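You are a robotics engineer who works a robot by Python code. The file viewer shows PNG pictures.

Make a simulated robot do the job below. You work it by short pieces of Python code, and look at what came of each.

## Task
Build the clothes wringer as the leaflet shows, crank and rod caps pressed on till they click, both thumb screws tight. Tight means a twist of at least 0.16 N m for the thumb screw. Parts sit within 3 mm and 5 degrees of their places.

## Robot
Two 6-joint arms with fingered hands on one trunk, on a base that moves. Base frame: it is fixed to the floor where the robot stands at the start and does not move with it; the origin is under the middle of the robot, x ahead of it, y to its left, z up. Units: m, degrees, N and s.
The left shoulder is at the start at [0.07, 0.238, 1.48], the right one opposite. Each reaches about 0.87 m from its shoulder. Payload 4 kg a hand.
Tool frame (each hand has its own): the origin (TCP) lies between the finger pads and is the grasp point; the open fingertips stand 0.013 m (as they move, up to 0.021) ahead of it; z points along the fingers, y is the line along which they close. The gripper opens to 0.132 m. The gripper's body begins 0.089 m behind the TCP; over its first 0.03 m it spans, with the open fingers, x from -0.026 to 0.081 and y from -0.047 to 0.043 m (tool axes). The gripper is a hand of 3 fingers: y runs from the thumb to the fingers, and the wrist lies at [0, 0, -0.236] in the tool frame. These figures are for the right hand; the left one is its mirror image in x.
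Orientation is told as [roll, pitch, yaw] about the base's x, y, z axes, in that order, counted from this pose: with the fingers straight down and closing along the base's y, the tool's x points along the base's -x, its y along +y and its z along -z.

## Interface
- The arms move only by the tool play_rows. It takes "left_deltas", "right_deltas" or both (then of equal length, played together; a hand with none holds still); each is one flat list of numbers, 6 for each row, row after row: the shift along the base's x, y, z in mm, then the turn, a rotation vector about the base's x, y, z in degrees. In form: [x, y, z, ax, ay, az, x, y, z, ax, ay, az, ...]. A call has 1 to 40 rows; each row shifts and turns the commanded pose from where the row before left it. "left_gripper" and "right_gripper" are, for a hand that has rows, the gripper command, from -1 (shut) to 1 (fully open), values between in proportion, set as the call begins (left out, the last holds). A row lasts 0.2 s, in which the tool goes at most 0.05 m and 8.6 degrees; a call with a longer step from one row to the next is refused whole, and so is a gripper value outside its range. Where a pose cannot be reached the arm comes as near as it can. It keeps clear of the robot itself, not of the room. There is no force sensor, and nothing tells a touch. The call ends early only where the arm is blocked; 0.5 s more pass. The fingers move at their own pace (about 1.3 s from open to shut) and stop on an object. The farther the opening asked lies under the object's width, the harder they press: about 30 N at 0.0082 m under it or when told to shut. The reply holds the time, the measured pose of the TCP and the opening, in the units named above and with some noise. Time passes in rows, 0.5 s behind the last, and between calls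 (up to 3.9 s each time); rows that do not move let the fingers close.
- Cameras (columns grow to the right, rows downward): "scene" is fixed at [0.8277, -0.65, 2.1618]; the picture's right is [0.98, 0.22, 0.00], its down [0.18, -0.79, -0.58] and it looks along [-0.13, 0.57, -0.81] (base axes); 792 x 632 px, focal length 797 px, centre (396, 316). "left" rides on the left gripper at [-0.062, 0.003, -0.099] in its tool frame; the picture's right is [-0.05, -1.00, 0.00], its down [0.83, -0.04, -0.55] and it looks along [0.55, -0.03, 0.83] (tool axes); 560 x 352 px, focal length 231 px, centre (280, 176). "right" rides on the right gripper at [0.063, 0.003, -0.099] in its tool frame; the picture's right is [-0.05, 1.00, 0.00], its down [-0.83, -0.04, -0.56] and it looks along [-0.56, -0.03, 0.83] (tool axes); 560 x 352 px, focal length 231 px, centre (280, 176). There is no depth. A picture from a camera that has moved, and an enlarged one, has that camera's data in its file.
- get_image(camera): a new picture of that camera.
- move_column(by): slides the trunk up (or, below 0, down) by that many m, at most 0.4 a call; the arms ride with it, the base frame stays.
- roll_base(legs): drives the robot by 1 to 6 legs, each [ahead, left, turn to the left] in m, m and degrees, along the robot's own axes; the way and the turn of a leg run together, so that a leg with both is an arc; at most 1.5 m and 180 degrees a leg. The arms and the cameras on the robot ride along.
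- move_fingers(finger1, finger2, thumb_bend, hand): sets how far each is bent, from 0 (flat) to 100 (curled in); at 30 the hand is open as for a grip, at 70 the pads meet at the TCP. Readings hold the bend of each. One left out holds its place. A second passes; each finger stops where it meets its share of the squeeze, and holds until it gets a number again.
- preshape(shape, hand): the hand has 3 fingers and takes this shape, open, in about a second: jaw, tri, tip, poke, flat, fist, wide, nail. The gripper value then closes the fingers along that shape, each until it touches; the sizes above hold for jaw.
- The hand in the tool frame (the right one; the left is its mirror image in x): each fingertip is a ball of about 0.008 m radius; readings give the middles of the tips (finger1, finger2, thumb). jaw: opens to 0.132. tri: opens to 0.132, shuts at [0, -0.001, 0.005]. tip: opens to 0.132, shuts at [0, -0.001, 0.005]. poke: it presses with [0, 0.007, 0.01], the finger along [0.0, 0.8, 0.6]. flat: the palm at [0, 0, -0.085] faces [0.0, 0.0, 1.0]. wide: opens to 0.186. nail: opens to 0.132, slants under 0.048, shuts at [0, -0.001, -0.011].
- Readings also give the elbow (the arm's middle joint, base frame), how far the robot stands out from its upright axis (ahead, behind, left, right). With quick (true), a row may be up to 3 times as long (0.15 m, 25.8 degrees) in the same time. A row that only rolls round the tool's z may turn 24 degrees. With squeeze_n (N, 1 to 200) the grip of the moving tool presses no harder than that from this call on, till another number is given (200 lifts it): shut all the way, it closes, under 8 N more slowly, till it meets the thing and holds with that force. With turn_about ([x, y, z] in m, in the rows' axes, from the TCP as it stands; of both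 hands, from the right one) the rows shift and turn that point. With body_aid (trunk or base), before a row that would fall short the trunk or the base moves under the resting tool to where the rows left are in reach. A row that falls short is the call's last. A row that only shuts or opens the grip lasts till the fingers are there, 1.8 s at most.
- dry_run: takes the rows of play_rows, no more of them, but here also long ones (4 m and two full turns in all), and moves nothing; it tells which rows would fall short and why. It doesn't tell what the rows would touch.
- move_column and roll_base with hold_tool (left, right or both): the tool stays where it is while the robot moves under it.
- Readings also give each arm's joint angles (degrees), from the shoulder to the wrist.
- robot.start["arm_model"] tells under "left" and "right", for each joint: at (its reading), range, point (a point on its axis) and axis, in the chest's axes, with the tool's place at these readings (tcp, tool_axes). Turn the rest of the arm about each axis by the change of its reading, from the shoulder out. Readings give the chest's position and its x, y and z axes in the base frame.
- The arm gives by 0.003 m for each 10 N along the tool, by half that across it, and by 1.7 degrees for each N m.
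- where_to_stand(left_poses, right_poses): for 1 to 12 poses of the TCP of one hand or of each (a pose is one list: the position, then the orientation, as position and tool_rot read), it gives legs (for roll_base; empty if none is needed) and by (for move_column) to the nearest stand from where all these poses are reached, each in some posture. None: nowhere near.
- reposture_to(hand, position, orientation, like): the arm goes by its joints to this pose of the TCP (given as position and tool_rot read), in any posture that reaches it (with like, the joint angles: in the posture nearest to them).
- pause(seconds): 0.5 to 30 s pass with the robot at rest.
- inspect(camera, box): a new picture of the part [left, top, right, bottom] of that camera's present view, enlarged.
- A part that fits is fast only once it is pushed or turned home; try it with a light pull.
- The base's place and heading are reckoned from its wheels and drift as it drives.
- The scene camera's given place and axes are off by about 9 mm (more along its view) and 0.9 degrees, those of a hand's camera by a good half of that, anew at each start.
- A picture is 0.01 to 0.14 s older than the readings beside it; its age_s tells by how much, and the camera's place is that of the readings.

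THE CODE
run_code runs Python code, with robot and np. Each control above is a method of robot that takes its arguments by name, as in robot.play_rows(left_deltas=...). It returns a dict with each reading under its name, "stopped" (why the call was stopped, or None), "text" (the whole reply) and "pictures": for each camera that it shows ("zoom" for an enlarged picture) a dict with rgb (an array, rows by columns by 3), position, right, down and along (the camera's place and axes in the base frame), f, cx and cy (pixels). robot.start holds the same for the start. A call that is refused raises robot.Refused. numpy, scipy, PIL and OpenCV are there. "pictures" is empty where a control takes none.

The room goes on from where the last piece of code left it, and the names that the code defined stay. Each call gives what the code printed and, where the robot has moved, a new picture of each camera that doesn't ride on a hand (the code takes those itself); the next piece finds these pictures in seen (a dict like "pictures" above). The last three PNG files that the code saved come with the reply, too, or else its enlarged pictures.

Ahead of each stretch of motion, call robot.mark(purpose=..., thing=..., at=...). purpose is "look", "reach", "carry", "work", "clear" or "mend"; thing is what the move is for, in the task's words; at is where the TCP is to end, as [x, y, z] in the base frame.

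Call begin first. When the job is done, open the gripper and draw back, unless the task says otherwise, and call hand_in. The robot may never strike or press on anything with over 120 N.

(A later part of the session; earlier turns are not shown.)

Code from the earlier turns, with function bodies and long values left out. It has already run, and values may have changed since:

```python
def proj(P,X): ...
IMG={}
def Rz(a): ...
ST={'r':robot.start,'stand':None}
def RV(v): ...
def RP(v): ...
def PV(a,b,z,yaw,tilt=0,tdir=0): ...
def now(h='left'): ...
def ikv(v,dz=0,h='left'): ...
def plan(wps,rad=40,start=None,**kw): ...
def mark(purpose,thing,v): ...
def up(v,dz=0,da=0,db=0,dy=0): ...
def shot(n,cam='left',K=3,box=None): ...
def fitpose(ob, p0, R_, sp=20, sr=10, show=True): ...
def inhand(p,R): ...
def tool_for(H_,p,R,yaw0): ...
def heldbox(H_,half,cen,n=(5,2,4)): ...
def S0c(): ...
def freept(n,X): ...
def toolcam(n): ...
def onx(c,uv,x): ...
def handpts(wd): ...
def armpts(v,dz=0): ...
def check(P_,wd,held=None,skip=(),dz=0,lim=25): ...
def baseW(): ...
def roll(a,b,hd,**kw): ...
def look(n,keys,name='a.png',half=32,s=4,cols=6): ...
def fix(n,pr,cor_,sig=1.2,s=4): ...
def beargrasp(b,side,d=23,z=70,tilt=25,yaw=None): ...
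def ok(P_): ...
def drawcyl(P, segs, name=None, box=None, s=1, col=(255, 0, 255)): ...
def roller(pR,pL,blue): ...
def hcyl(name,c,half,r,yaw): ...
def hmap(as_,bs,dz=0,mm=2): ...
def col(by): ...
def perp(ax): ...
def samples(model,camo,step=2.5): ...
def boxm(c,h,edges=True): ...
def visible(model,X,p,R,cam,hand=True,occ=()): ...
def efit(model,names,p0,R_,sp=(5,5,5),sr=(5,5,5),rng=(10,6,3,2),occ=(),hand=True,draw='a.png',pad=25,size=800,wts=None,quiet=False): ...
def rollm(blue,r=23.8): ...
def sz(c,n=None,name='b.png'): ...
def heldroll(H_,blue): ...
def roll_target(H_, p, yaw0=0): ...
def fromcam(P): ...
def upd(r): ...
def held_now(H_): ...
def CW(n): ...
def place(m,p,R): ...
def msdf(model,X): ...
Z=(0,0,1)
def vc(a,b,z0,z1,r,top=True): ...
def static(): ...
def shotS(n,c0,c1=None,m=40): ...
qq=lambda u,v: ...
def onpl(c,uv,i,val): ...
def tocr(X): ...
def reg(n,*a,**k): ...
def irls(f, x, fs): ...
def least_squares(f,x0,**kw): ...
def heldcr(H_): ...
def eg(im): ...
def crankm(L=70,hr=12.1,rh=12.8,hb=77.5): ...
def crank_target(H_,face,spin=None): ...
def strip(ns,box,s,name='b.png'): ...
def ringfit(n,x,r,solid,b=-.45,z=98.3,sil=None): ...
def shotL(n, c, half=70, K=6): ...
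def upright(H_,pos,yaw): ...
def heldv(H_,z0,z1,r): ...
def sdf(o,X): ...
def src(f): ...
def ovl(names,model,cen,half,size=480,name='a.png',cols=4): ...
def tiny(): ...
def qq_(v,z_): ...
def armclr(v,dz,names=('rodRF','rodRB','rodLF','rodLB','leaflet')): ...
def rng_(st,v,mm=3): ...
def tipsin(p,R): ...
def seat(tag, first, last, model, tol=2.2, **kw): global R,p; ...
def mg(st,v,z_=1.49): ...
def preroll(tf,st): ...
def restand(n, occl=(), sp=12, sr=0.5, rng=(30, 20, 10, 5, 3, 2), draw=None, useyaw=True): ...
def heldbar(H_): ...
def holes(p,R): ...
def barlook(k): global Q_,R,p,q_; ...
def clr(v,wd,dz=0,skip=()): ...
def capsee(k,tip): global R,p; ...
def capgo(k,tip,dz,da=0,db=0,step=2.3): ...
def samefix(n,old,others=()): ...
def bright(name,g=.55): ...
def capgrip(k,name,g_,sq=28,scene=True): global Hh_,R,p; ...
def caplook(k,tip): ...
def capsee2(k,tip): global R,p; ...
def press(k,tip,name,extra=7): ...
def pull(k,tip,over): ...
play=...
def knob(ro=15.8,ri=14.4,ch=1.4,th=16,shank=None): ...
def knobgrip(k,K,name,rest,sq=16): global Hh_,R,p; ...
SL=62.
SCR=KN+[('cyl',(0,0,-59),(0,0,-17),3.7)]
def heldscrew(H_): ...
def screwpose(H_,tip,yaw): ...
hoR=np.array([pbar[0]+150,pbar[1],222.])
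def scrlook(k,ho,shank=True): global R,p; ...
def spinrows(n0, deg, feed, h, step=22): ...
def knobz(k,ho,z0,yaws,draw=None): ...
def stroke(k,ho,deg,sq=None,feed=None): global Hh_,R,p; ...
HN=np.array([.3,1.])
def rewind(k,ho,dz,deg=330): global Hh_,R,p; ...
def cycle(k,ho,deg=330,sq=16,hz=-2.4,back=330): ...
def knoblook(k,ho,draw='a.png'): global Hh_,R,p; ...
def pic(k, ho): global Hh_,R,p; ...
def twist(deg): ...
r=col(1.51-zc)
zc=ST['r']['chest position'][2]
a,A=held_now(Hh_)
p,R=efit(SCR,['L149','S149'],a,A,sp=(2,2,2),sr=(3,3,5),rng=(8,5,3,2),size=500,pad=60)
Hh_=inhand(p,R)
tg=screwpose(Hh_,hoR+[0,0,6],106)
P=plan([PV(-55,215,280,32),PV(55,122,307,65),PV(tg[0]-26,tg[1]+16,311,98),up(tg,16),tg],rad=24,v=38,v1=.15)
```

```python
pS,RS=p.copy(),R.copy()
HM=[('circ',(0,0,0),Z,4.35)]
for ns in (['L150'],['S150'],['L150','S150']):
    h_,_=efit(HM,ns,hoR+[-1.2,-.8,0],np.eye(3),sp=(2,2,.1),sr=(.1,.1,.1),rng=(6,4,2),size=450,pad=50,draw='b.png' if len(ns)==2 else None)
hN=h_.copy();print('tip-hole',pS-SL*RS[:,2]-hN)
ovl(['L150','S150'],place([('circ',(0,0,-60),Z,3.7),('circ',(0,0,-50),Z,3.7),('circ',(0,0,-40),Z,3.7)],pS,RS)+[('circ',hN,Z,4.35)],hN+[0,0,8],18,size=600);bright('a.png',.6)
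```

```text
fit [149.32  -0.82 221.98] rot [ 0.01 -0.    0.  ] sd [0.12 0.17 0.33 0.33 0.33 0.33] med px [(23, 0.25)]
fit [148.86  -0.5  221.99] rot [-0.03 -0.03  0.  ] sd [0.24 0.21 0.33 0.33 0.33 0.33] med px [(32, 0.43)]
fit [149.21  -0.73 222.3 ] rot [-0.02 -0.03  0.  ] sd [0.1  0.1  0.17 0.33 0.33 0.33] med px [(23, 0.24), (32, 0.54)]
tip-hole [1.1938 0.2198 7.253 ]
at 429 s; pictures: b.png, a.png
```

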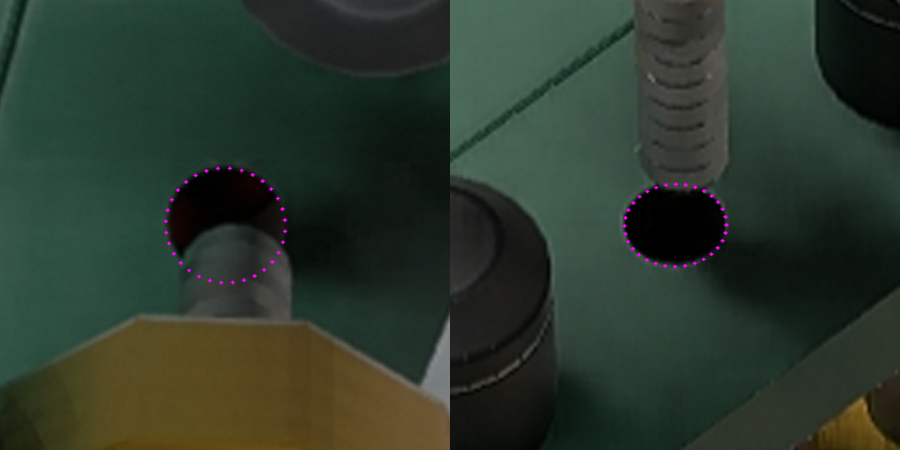

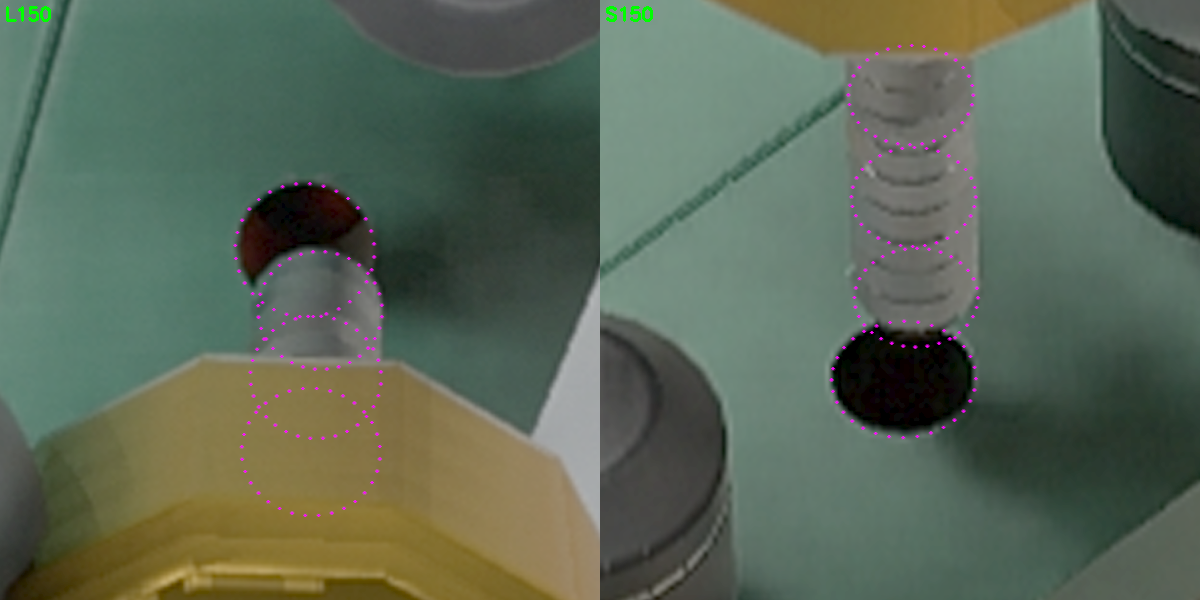

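```python
hoR=np.array([149.2,-0.73,222.]);Hh_=inhand(pS,RS)
tg=screwpose(Hh_,hoR+[0,0,2.5],106);P=np.linspace(now(),tg,3);print(P.round(2))
play(P);scrlook(151,hoR)
pS,RS=p.copy(),R.copy()
ovl(['L151','S151'],place([('circ',(0,0,-60),Z,3.7),('circ',(0,0,-50),Z,3.7),('circ',(0,0,-40),Z,3.7)],pS,RS)+[('circ',hoR,Z,4.35)],hoR+[0,0,8],18,size=600);bright('a.png',.6)
```

```text
[[152.06   1.99 288.08 105.96   0.73   0.82]
 [151.48   1.55 285.56 105.98   0.74   0.5 ]
 [150.89   1.12 283.04 106.     0.75   0.18]]
at [148.1   1.6 281.  105.9   0.9   0.2] err [-2.8  0.4 -2.  -0.1  0.1  0. ] grip 0.0254 t 431.1 zc 1.4918
reg L151 tcp true-nominal [1.42 0.06 0.16] rot [ 0.01  0.   -0.06]
held tip [-1.51  0.47  0.62] [0.002 0.001 1.   ]
fit tip  [-1.68  1.04  1.  ] [ 0.003 -0.005  1.   ] top [147.7  -0.  285. ]
at 431 s; pictures: scene, a.png
```

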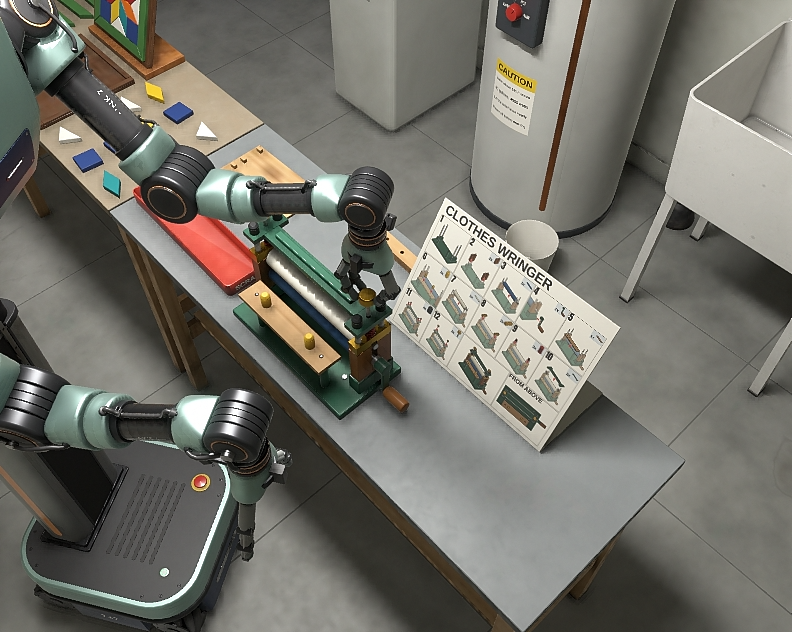

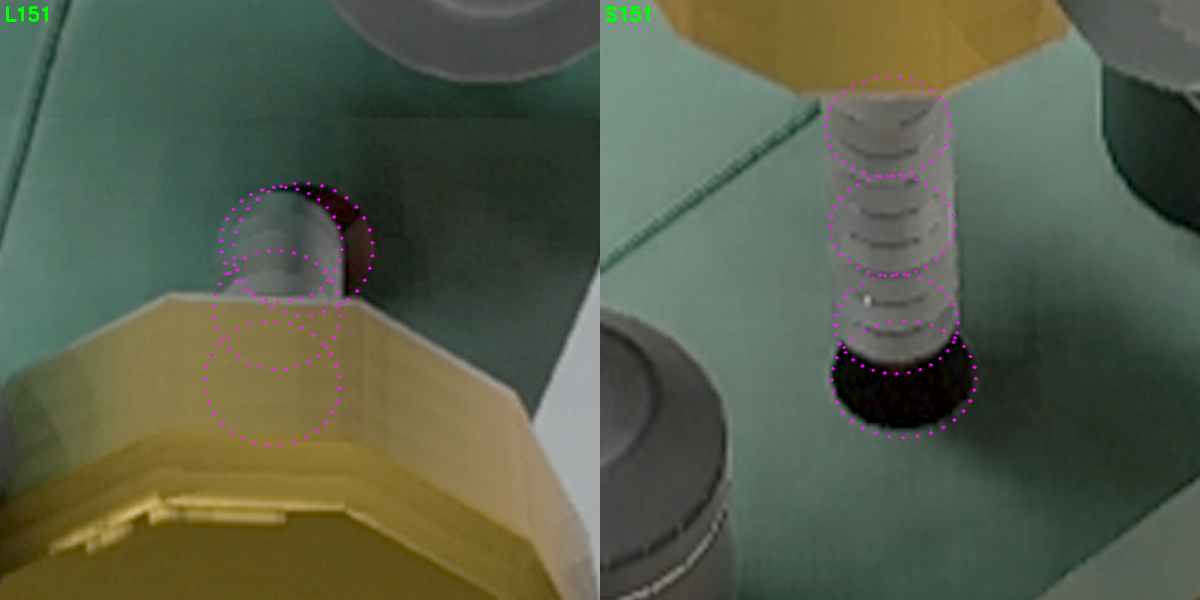

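```python
scrlook(152,hoR)
pS,RS=p.copy(),R.copy();print(now())
ovl(['L152','S152'],place([('circ',(0,0,-60),Z,3.7),('circ',(0,0,-50),Z,3.7),('circ',(0,0,-40),Z,3.7)],pS,RS)+[('circ',hoR,Z,4.35)],hoR+[0,0,8],18,size=600);bright('a.png',.6)
```

```text
reg L152 tcp true-nominal [1.43 0.05 0.14] rot [ 0.01  0.   -0.06]
held tip [-0.08  0.53  0.76] [0.002 0.    1.   ]
fit tip  [-1.76  1.16  1.08] [ 0.005 -0.007  1.   ] top [147.8  -0.  285.1]
[150.941    1.6673 281.2995 105.7415   0.8781   0.2017]
at 431 s; pictures: a.png
```

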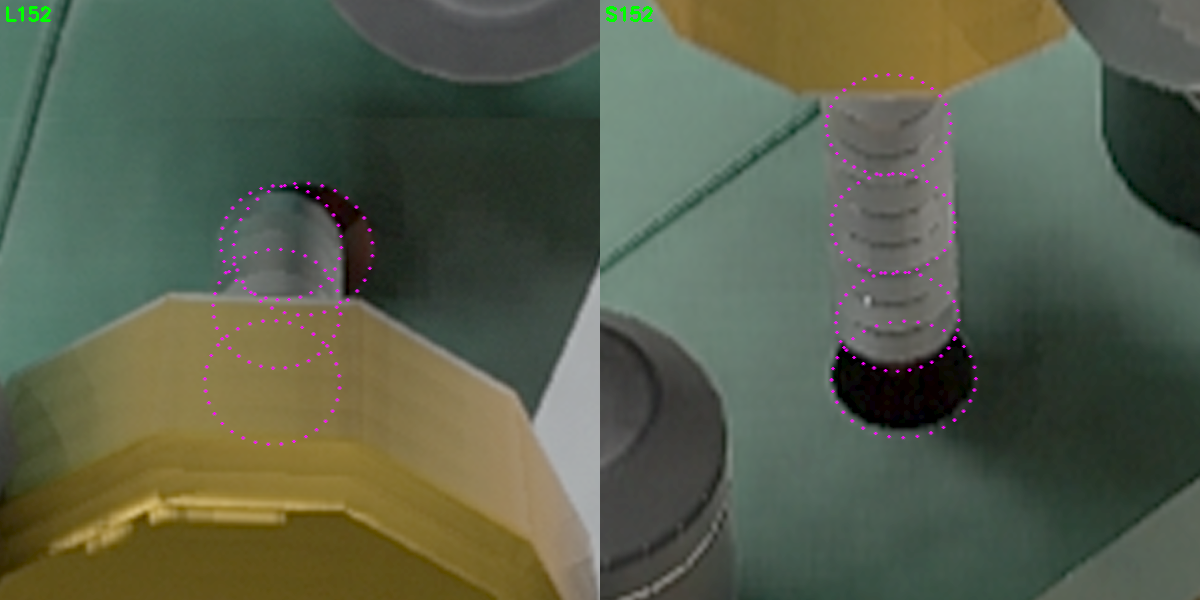

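```python
ST['r']=IMG['L151']['r'];print(now());Hh_=inhand(pS,RS)
n0=now();P=np.array([n0,n0+[1.6,-.9,0,0,0,0]]);play(P);scrlook(153,hoR)
pS,RS=p.copy(),R.copy()
ovl(['L153','S153'],place([('circ',(0,0,-60),Z,3.7),('circ',(0,0,-50),Z,3.7),('circ',(0,0,-40),Z,3.7)],pS,RS)+[('circ',hoR,Z,4.35)],hoR+[0,0,8],18,size=600);bright('a.png',.6)
```

```text
[150.941    1.6673 281.2995 105.7415   0.8781   0.2017]
at [150.7   2.2 281.9 106.    0.9   0.2] err [-1.9  1.4  0.6  0.2  0.  -0. ] grip 0.0254 t 431.6 zc 1.4918
reg L153 tcp true-nominal [ 0.51 -0.27 -0.11] rot [ 0.02  0.   -0.08]
held tip [-1.54  1.42  1.52] [ 0.006 -0.008  1.   ]
fit tip  [-0.8   0.72  1.78] [0.009 0.004 1.   ] top [148.9   0.2 285.8]
at 432 s; pictures: scene, a.png
```

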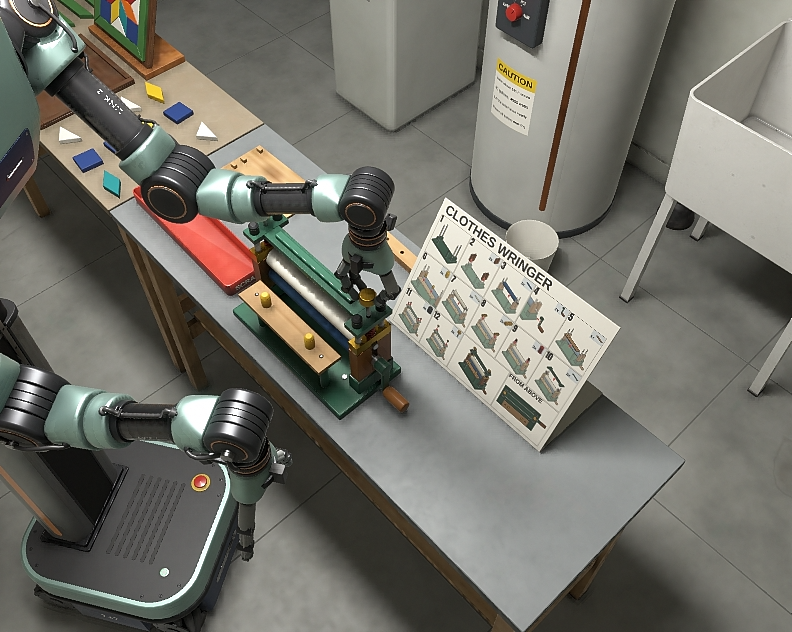

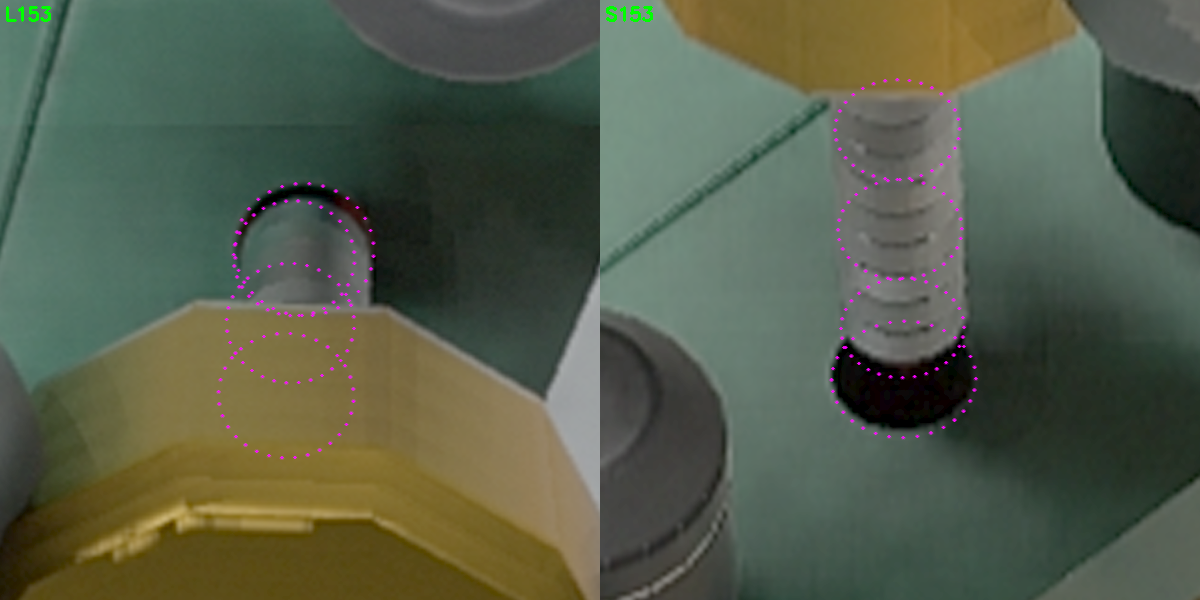

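```python
p,R=efit(SCR,['L153','S153'],pS+[.6,0,0],RS,sp=(2,2,2),sr=(3,3,5),rng=(12,8,5,3,2),draw=None,occ=('barL','barR','capLF','capLB','capRF','capRB'));print(p-SL*R[:,2]-hoR,R[:,2]);Hh_=inhand(p,R);print(Hh_[0])
n0=now();P=np.array([n0+np.array([.1,-.3,-7,0,0,0])*s for s in (0,.3,.6,.85,1)]);play(P);scrlook(154,hoR)
pS,RS=p.copy(),R.copy();print(inhand(p,R)[0],ST['r']['left_bend'])
```

```text
fit [148.96   0.3  285.82] rot [-0.01  0.1  -0.36] sd [0.06 0.06 0.09 0.26 0.31 1.1 ] med px [(61, 0.72), (89, 0.66)]
[-0.879   0.7526  1.826 ] [0.0104 0.0044 0.9999]
[ 0.9297  2.6189 -4.0387]
at [150.8   1.4 277.9 106.    0.7   0.1] err [-0.5 -0.2  3.1  0.1 -0.1 -0.1] grip 0.0255 t 432.6 zc 1.4925
reg L154 tcp true-nominal [ 0.52 -0.17 -0.13] rot [ 0.01  0.   -0.07]
held tip [-0.62  0.21 -2.18] [0.008 0.002 1.   ]
fit tip  [ 0.35 -0.02 -2.32] [-0.003  0.004  1.   ] top [149.4  -0.5 281.7]
[ 1.1164  2.3379 -3.9041] [63.0, 63.0, 63.0]
at 433 s; pictures: scene, a.png
```

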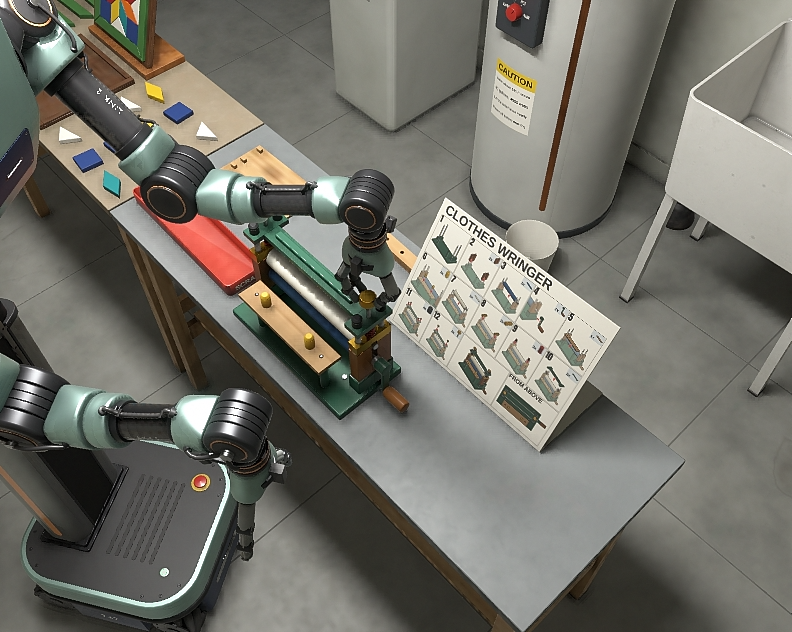

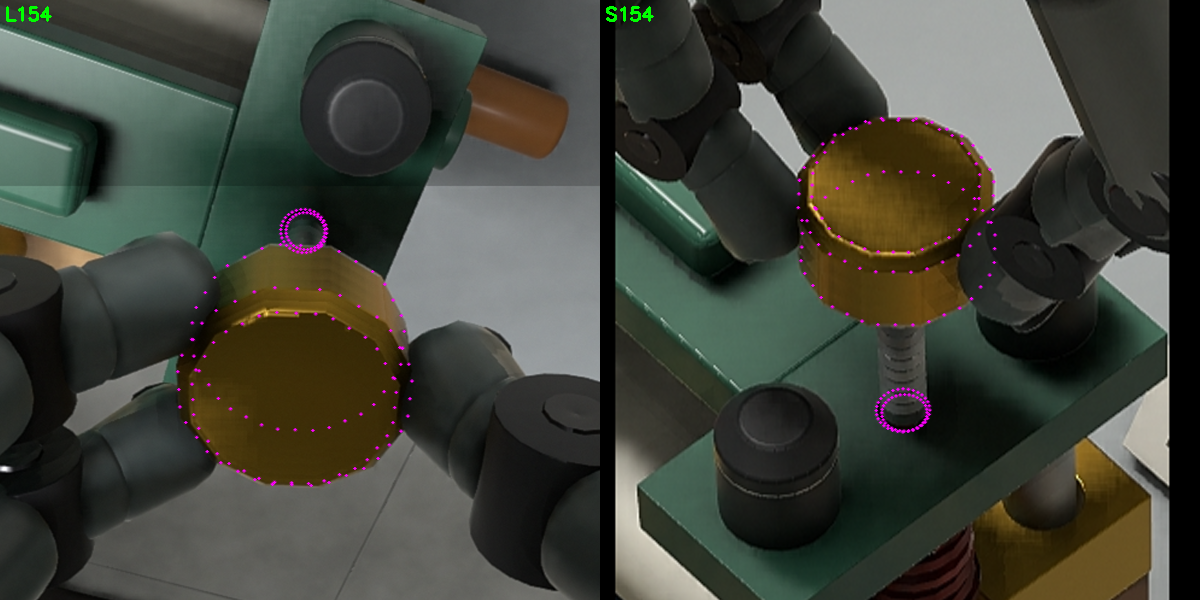

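```python
Hh_=inhand(pS,RS);KS=dict(p=pS.copy(),R=RS.copy(),shift=np.zeros(2))
P=spinrows(now(),-330,1.0,Hh_[0]);P[1:,4:]=0
# keep the screw's axis where it is; take the hand's lean round with the screw
tl=Hh_[1][:,2];print(tl,P[:3].round(2),P[-1].round(2))
check(P,27,skip=('barR','barW'))
if ok(P):
    mark('work','second thumb screw',P[-1]);play(P)
    y0=np.degrees(np.arctan2(RS[1,0],RS[0,0]));pe=np.r_[hoR[:2],pS[2]-2.9];Re=Rz(y0-330)
    shot('L155');shotS('S155',hoR,hoR+[0,0,70],m=25);reg('L155',place(SCR,pe,Re),rng=(22,14,8,4,2),sp=3)
    p,R=efit(SCR,['L155','S155'],pe,Re,sp=(1,1,2),sr=(1,1,8),rng=(12,8,5,3,2),size=450,pad=60,occ=('barL','barR','capLF','capLB','capRF','capRB'))
    Hh_=inhand(p,R);KS.update(p=p.copy(),R=R.copy());print(p,R[:,2],Hh_[0],ST['r']['left_joint angles'],ST['r']['left_bend'],now())
```

```text
[-0.0076  0.014  -0.9999] [[151.28   1.24 277.75 105.93   0.74   0.06]
 [151.47   0.99 277.73  98.93   0.     0.  ]
 [151.85   0.14 277.67  78.2    0.     0.  ]] [ 150.16    1.98  276.75 -224.07    0.      0.  ]
rows 17 clear {'capRF': (18, 12.7, 12), 'capRB': (19, 13.7, 24)} | joint margin 10.4 at 10 [  34.   -5.   71.   -5. -105.  -30.] q7 [164, -9, -166]
at [ 149.7    2.   275.1 -223.7   -0.3    0.2] err [-0.4 -0.  -1.7  0.4 -0.3  0.2] grip 0.0255 t 436.4 zc 1.4914
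reg L155 tcp true-nominal [ 0.33 -0.9  -1.42] rot [-0.02  0.    0.04]
fit [149.54  -0.67 278.99] rot [0.86 0.84 1.41] sd [0.06 0.06 0.08 0.25 0.26 1.  ] med px [(79, 0.52), (93, 0.71)]
[149.5401  -0.6726 278.9891] [ 0.0149 -0.0148  0.9998] [ 0.8405  1.618  -5.3098] [33.9, -4.9, 0.0, 71.0, -4.0, -104.7, -165.9] [63.0, 63.0, 63.0] [ 150.0736    1.0619  273.6764 -223.6439   -0.2701    0.1777]
at 436 s; pictures: scene, a.png
```

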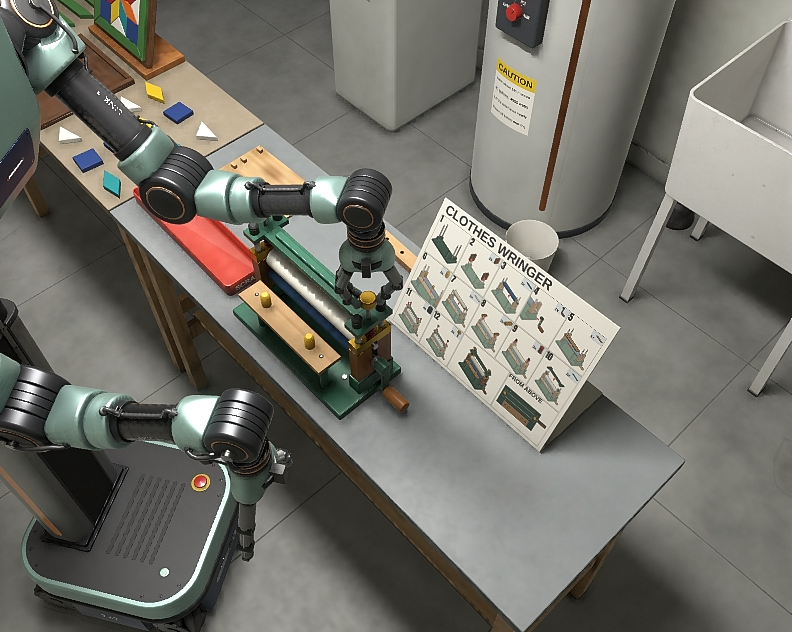

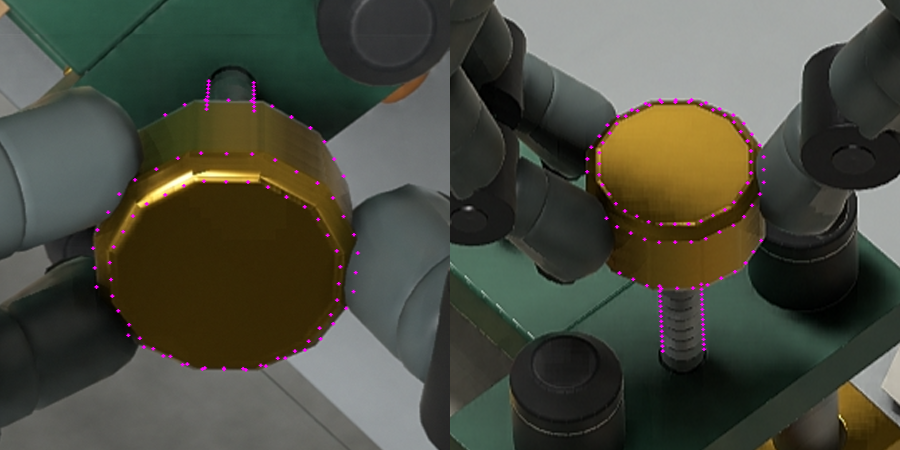

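```python
mark('work','second thumb screw',now())
print(cycle(156,hoR))
```

```text
at [151.3   0.4 274.5 106.4   0.1   0.2] err [ 0.8 -0.3 -1.1  0.1  0.1  0.2] grip 0.0427 t 441.0 zc 1.4917
reg L156 tcp true-nominal [-0.09  0.76  0.73] rot [ 0.04 -0.   -0.1 ]
fit [149.67  -0.37 278.94] rot [-1.59 -1.11 -0.36] sd [0.06 0.06 0.09 0.22 0.21 1.  ] med px [(79, 1.01), (116, 0.5)]
in hand [ 1.03  1.9  -3.66] facet phase 13.6 q7 164.1
grip 0.0246 [62.0, 63.0, 63.0] [[-0.0114, 0.0211, 0.0051], [0.0121, 0.0203, 0.0053], [-0.0003, -0.0204, 0.0042]] t 442.3 [150.4  -0.  274.8 106.1   0.1   0.2]
at [ 150.5    1.8  272.  -224.     0.2   -0. ] err [-0.3  0.3 -0.4 -0.3  0.2 -0. ] grip 0.0246 t 446.2 zc 1.4914
reg L157 tcp true-nominal [ 0.51 -1.12 -1.3 ] rot [-0.02 -0.02  0.05]
fit [150.04  -0.68 276.16] rot [0.93 0.96 2.63] sd [0.06 0.06 0.08 0.25 0.27 0.99] med px [(76, 0.63), (90, 0.7)]
top [150.04  -0.68 276.16] sank 2.78 in hand [ 0.27  1.69 -5.49] facet phase 10.7 yaw err -0.25 q7 -166.2 [63.0, 63.0, 63.0]
True
at 446 s; pictures: scene, a.png
```

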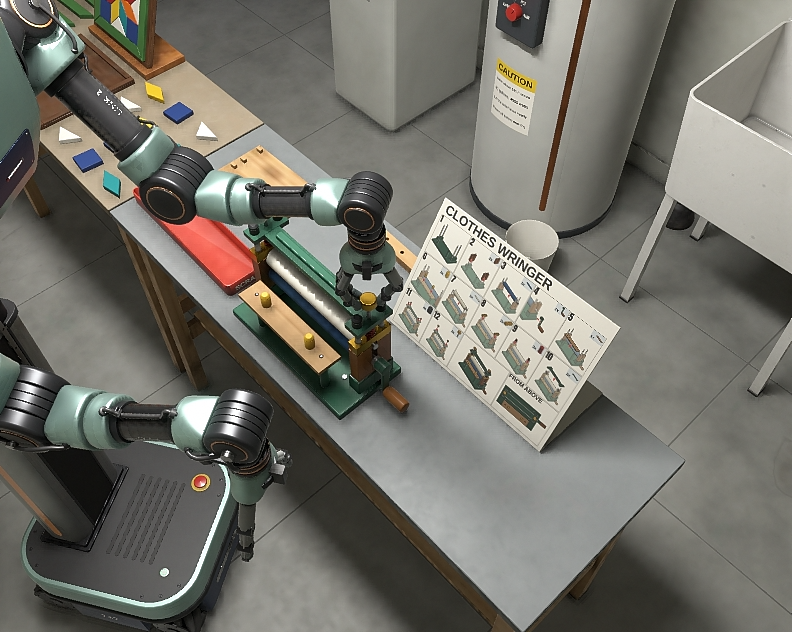

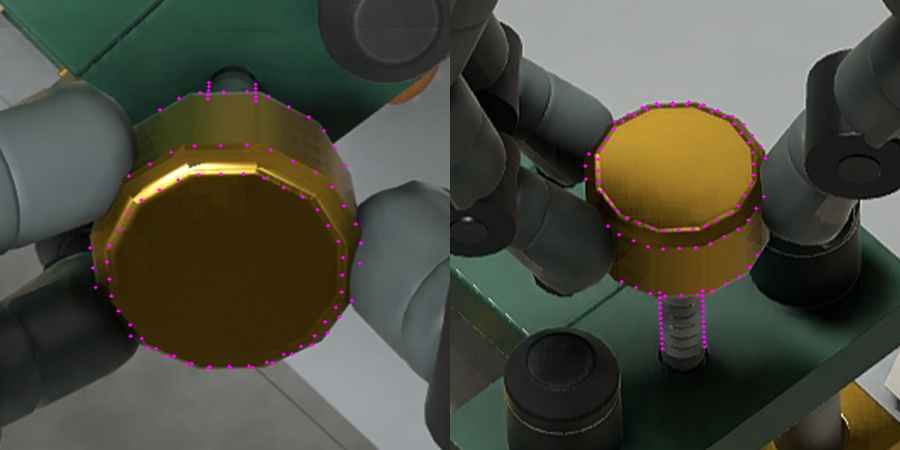

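```python
print(cycle(158,hoR))
```

```text
at [149.7   1.  272.2 106.2  -0.2  -0.1] err [-1.2  1.3 -0.5  0.2 -0.2 -0.1] grip 0.0427 t 450.8 zc 1.4915
reg L158 tcp true-nominal [ 0.41 -0.52  0.48] rot [ 0.04 -0.03 -0.08]
fit [150.04  -0.38 276.14] rot [-0.96 -0.62 -0.78] sd [0.06 0.06 0.08 0.25 0.27 0.89] med px [(75, 0.7), (110, 0.5)]
in hand [ 0.81  0.29 -3.47] facet phase 11.6 q7 164.1
grip 0.0259 [63.0, 63.0, 62.0] [[-0.0117, 0.0203, 0.0047], [0.0123, 0.0201, 0.0052], [-0.0003, -0.0226, 0.004]] t 452.1 [149.9   1.2 272.7 106.1  -0.2  -0.1]
at [ 149.2    0.1  269.5 -223.9   -0.1    0.1] err [-0.5 -0.8 -0.2 -0.1 -0.1  0.1] grip 0.0242 t 456.0 zc 1.4925
reg L159 tcp true-nominal [ 1.05  0.33 -1.15] rot [ 0.   -0.02  0.03]
fit [150.17  -0.43 273.38] rot [0.51 1.18 0.39] sd [0.06 0.06 0.08 0.27 0.28 0.95] med px [(71, 0.49), (86, 0.74)]
top [150.17  -0.43 273.38] sank 2.76 in hand [ 0.52  0.66 -5.01] facet phase 11.1 yaw err -0.09 q7 -166.2 [64.0, 63.0, 63.0]
True
at 456 s; pictures: scene, a.png
```

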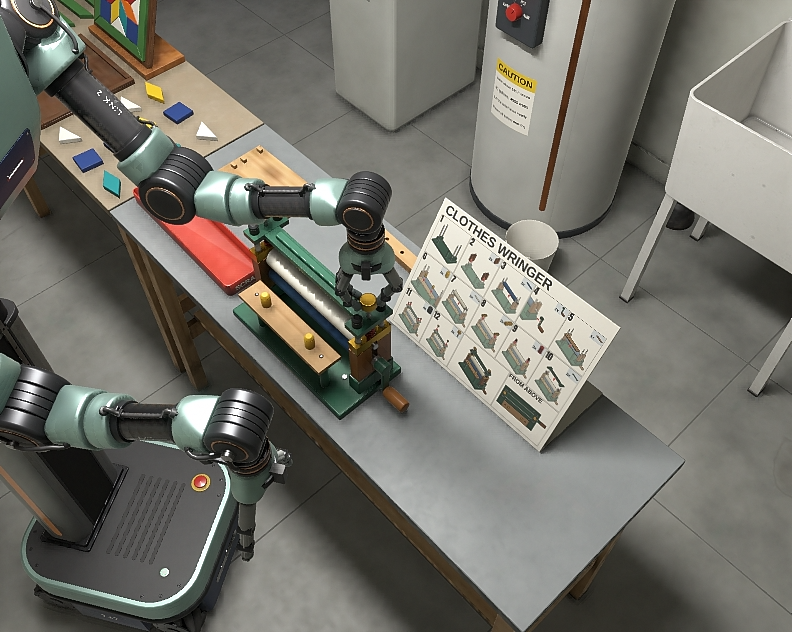

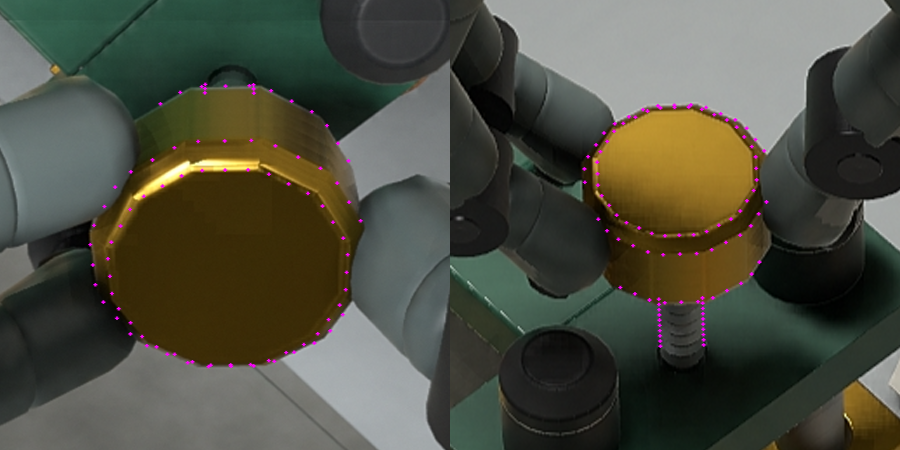

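```python
PITCH=3.0
print(cycle(160,hoR))
```

```text
at [150.9  -0.6 271.3 106.5   0.   -0. ] err [-0.3 -0.4  0.9  0.4  0.  -0. ] grip 0.0428 t 460.8 zc 1.4918
reg L160 tcp true-nominal [-0.44  0.69 -0.16] rot [ 0.05 -0.02 -0.08]
fit [150.    -0.37 273.37] rot [-0.69 -0.97  0.08] sd [0.06 0.06 0.09 0.26 0.31 0.91] med px [(78, 0.88), (107, 0.5)]
in hand [ 0.35  0.61 -2.22] facet phase 11.3 q7 164.3
grip 0.0248 [63.0, 64.0, 62.0] [[-0.0119, 0.0201, 0.005], [0.0114, 0.0191, 0.0045], [-0.0001, -0.0206, 0.004]] t 462.1 [148.9  -0.8 270.7 106.4   0.1  -0.1]
at [ 151.4   -0.2  267.  -223.8    0.2    0.2] err [ 1.3 -0.7 -1.4 -0.2  0.2  0.2] grip 0.0244 t 466.0 zc 1.4931
reg L161 tcp true-nominal [-0.1   0.42 -0.64] rot [ 0.02 -0.01  0.01]
fit [150.6   -0.43 270.64] rot [0.49 1.36 0.41] sd [0.06 0.06 0.08 0.29 0.3  0.98] med px [(71, 0.65), (79, 0.72)]
top [150.6   -0.43 270.64] sank 2.74 in hand [-0.04  0.94 -4.31] facet phase 10.7 yaw err -0.19 q7 -166.0 [63.0, 64.0, 62.0]
True
at 466 s; pictures: scene, a.png
```

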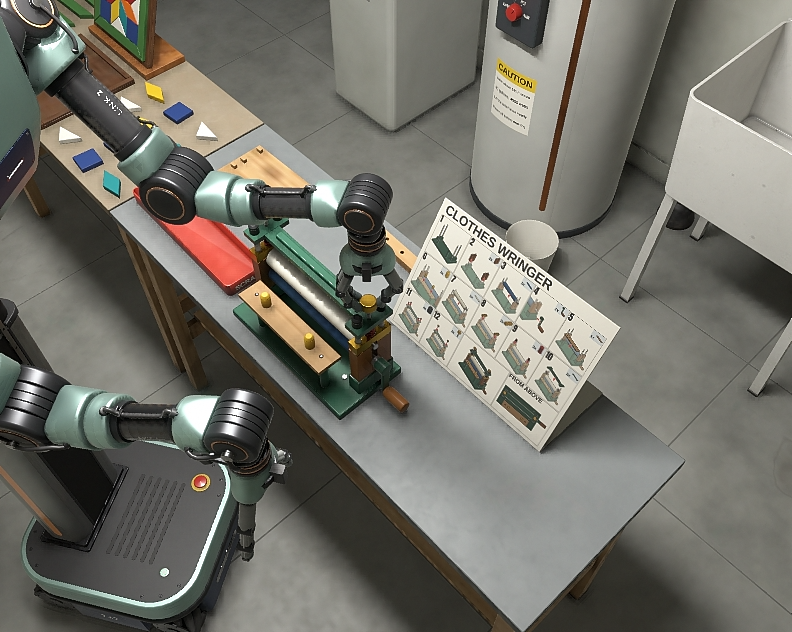

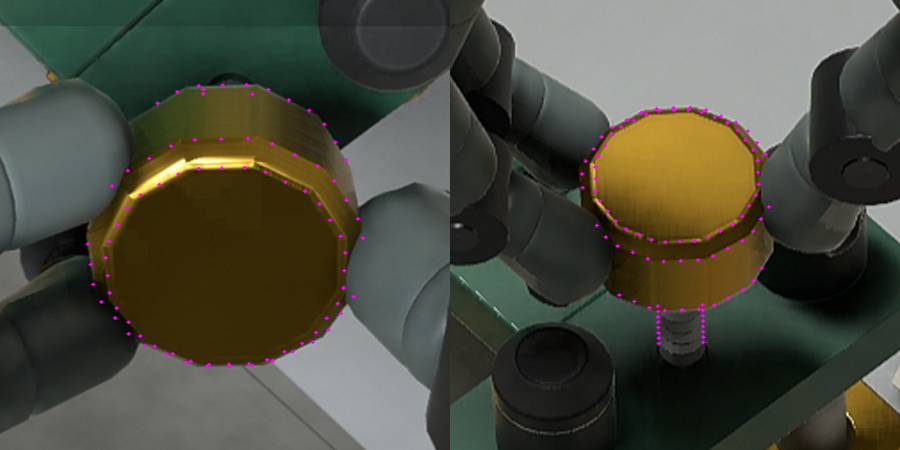

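```python
print(cycle(162,hoR,deg=80,sq=30,back=210))
```

```text
at [149.9  -2.4 270.6 -13.4   0.    0.3] err [-1.2 -0.7  2.4  0.3  0.   0.3] grip 0.0428 t 469.7 zc 1.4913
reg L162 tcp true-nominal [ 1.51  0.05 -0.45] rot [ 0.06  0.04 -0.11]
fit [150.65  -0.77 270.53] rot [-0.25 -0.9   0.36] sd [0.11 0.06 0.2  0.3  0.28 0.87] med px [(87, 0.88), (100, 0.79)]
in hand [ 1.15  1.37 -0.38] facet phase 10.6 q7 44.4
off centre
False
at 470 s; pictures: scene, a.png
```

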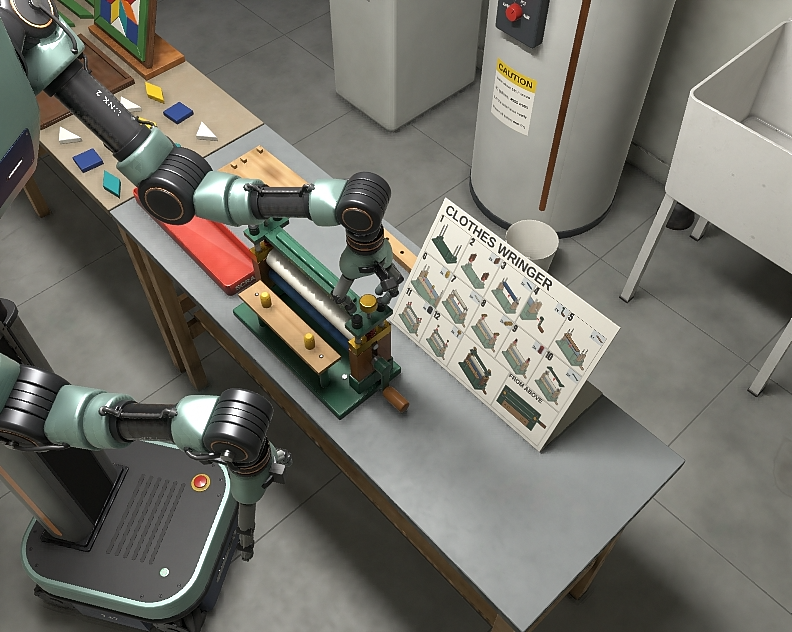

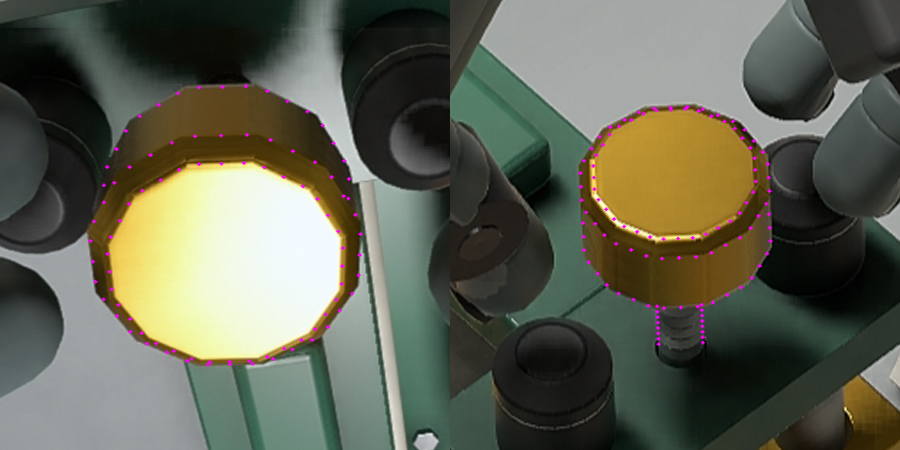

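```python
n0=now();d=.7*(RP(n0)@np.r_[Hh_[0][:2]-HN,0])[:2]
play(np.array([n0,n0+[d[0],d[1],-2.4,0,0,0]]))
shot('L163');reg('L163',place(SCR,KS['p'],KS['R']),rng=(22,14,8,4,2),sp=3);h=inhand(KS['p'],KS['R'])[0];print(h)
if abs(h[0]-.3)<1.8 and abs(h[1]-1)<2 and -5<h[2]<-1.2: print(stroke(164,hoR,80,sq=30))
else: tiny()
```

```text
at [149.7  -1.8 268.7 -13.6   0.1   0.2] err [-1.3  0.2  0.9 -0.1  0.  -0. ] grip 0.0428 t 470.1 zc 1.4913
reg L163 tcp true-nominal [ 1.97 -0.85 -0.78] rot [ 0.03  0.   -0.04]
[ 1.3913  1.563  -2.6381]
grip 0.0239 [63.0, 63.0, 63.0] [[-0.0121, 0.0189, 0.0055], [0.0118, 0.019, 0.0057], [0.0, -0.0187, 0.0024]] t 471.5 [150.3  -3.8 266.2 -13.6   0.    0.2]
at [148.   -0.1 266.5 -93.7   0.1   0. ] err [-2.6  1.7 -0.7 -0.   0.1  0. ] grip 0.0239 t 473.0 zc 1.4913
reg L164 tcp true-nominal [ 1.08 -1.62 -0.25] rot [ 0.06  0.01 -0.07]
fit [151.16  -1.24 270.83] rot [0.1  1.42 0.81] sd [0.07 0.11 0.19 0.39 0.55 1.09] med px [(66, 0.58), (36, 0.82)]
top [151.16  -1.24 270.83] sank -0.31 in hand [ 0.6   2.02 -4.54] facet phase 9.6 yaw err -0.07 q7 -36.0 [63.0, 63.0, 63.0]
True
at 473 s; pictures: scene, a.png
```

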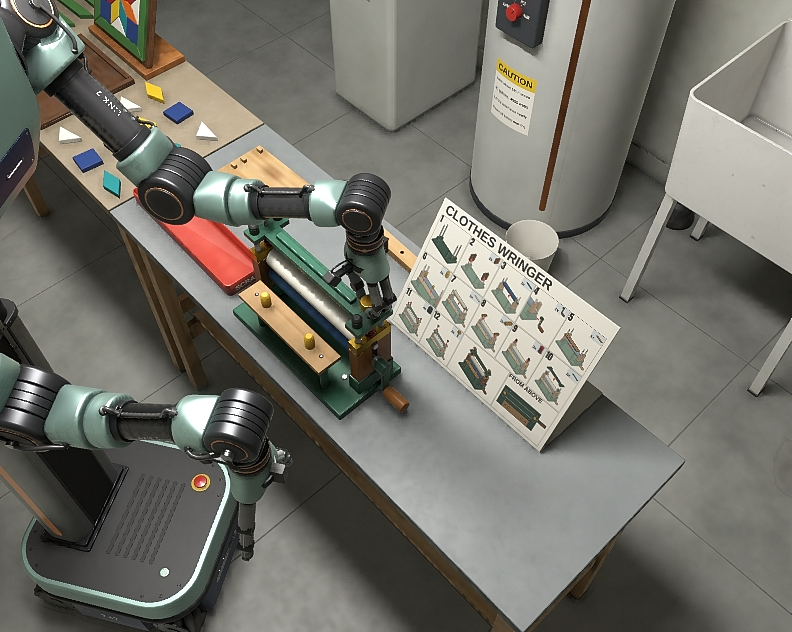

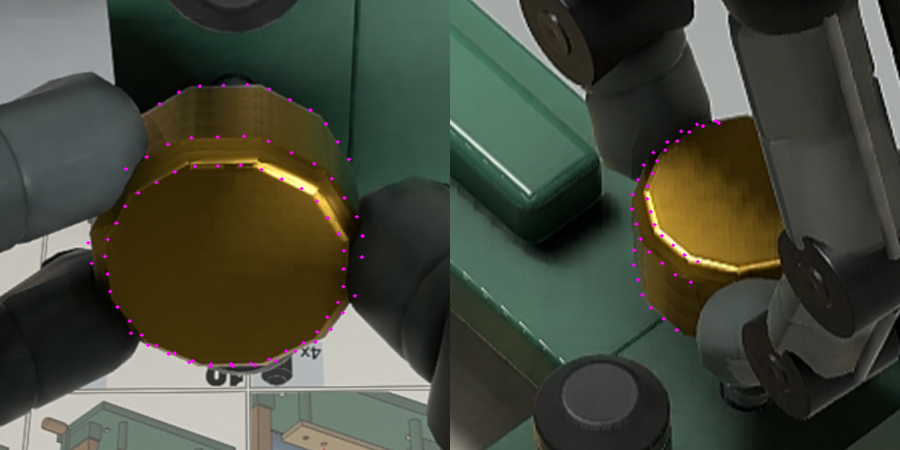

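```python
def snug(k,ho,deg):
    global p,R,Hh_
    h0=now()[3];k0=np.degrees(np.arctan2(KS['R'][1,0],KS['R'][0,0]))
    P=spinrows(now(),-deg,PITCH*deg/360,HN);P[1:,4:]=P[0,4:]
    if deg<=7: P=np.vstack([P[0],(P[0]+P[1])/2,P[1]])
    r=play(P);KS['R']=Rz(k0-deg*.75)
    h1,k1=pic(k,ho);dk=(k0-k1+180)%360-180
    print('>>> asked',deg,'hand',round(h0-h1,2),'knob',round(dk,2),r['stopped']);return h0-h1,dk
KS['p']=np.r_[KS['p'][:2],270.2]
print(snug(165,hoR,20))
```

```text
at [ 148.3    0.1  266.5 -114.    -0.1    0.1] err [-0.7  1.5  0.3 -0.2 -0.2  0.2] grip 0.0239 t 473.8 zc 1.4919
reg L165 tcp true-nominal [ 0.27 -1.69  0.56] rot [-0.01 -0.07 -0.54]
   hand [ 148.59   -1.58  267.03 -114.51   -0.12    0.11] knob [150.77  -1.95 271.9 ] yaw 117.83 in hand [ 0.56  2.15 -4.86] [63.0, 63.0, 63.0] q7 -56.2
>>> asked 20 hand 20.78 knob 18.83 None
(np.float64(20.78430213141607), np.float64(18.831814248023363))
at 474 s; pictures: scene, a.png
```

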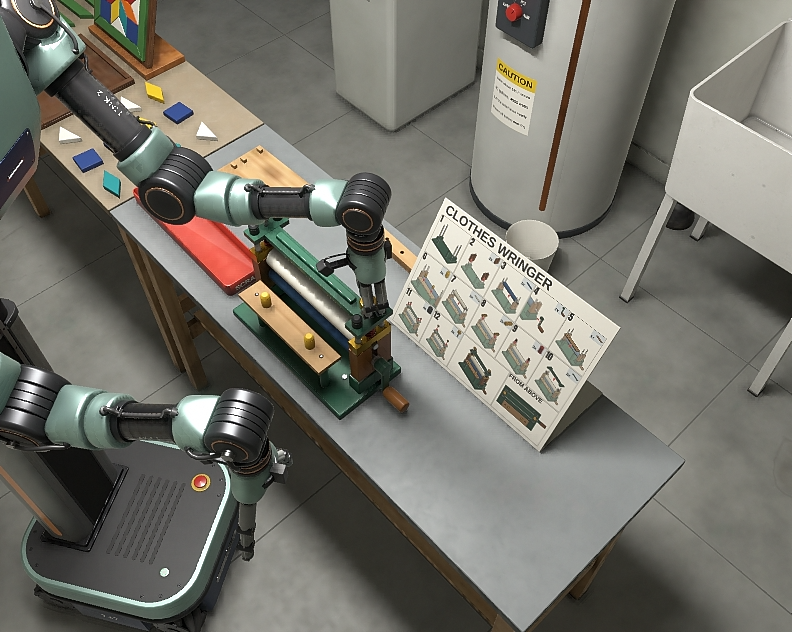

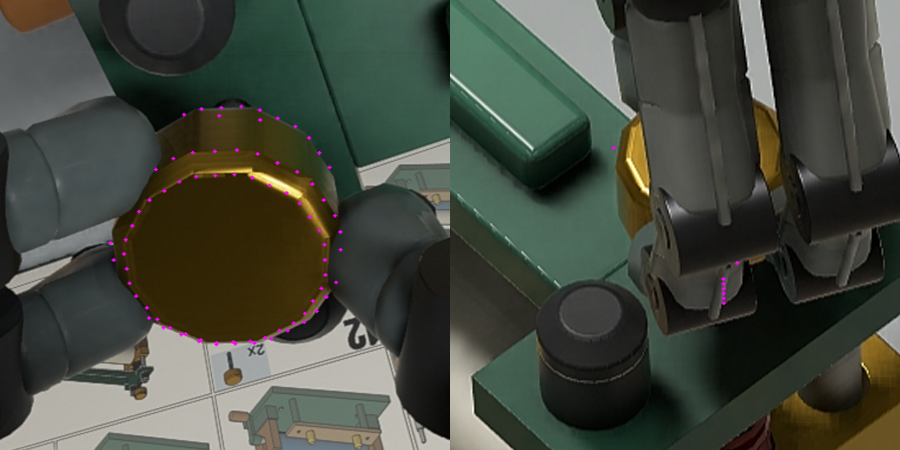

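```python
KS['p']=np.r_[150.6,-.8,270.]
print(snug(166,hoR,20))
c=CW('L166');uv=proj(c,KS['p'][None])[0];x0,y0=int(uv[0]-170),int(uv[1]-210);strip(['L164','L165','L166'],[x0,y0,x0+340,y0+340],1.5);bright('b.png',.7)
```

```text
at [ 148.3    0.1  266.6 -133.5    0.1    0.2] err [-0.4  1.3 -0.3  1.   0.3  0.1] grip 0.0239 t 474.6 zc 1.4919
reg L166 tcp true-nominal [ 0.17 -0.96 -0.54] rot [ 0.11 -0.17 -0.17]
   hand [ 148.44   -0.87  266.05 -133.63   -0.03    0.1 ] knob [150.09  -2.04 271.68] yaw 99.86 in hand [ 0.29  2.   -5.63] [63.0, 63.0, 63.0] q7 -75.7
>>> asked 20 hand 19.12 knob 17.97 None
(np.float64(19.119218977979628), np.float64(17.970309616189354))
at 475 s; pictures: scene, a.png, b.png
```

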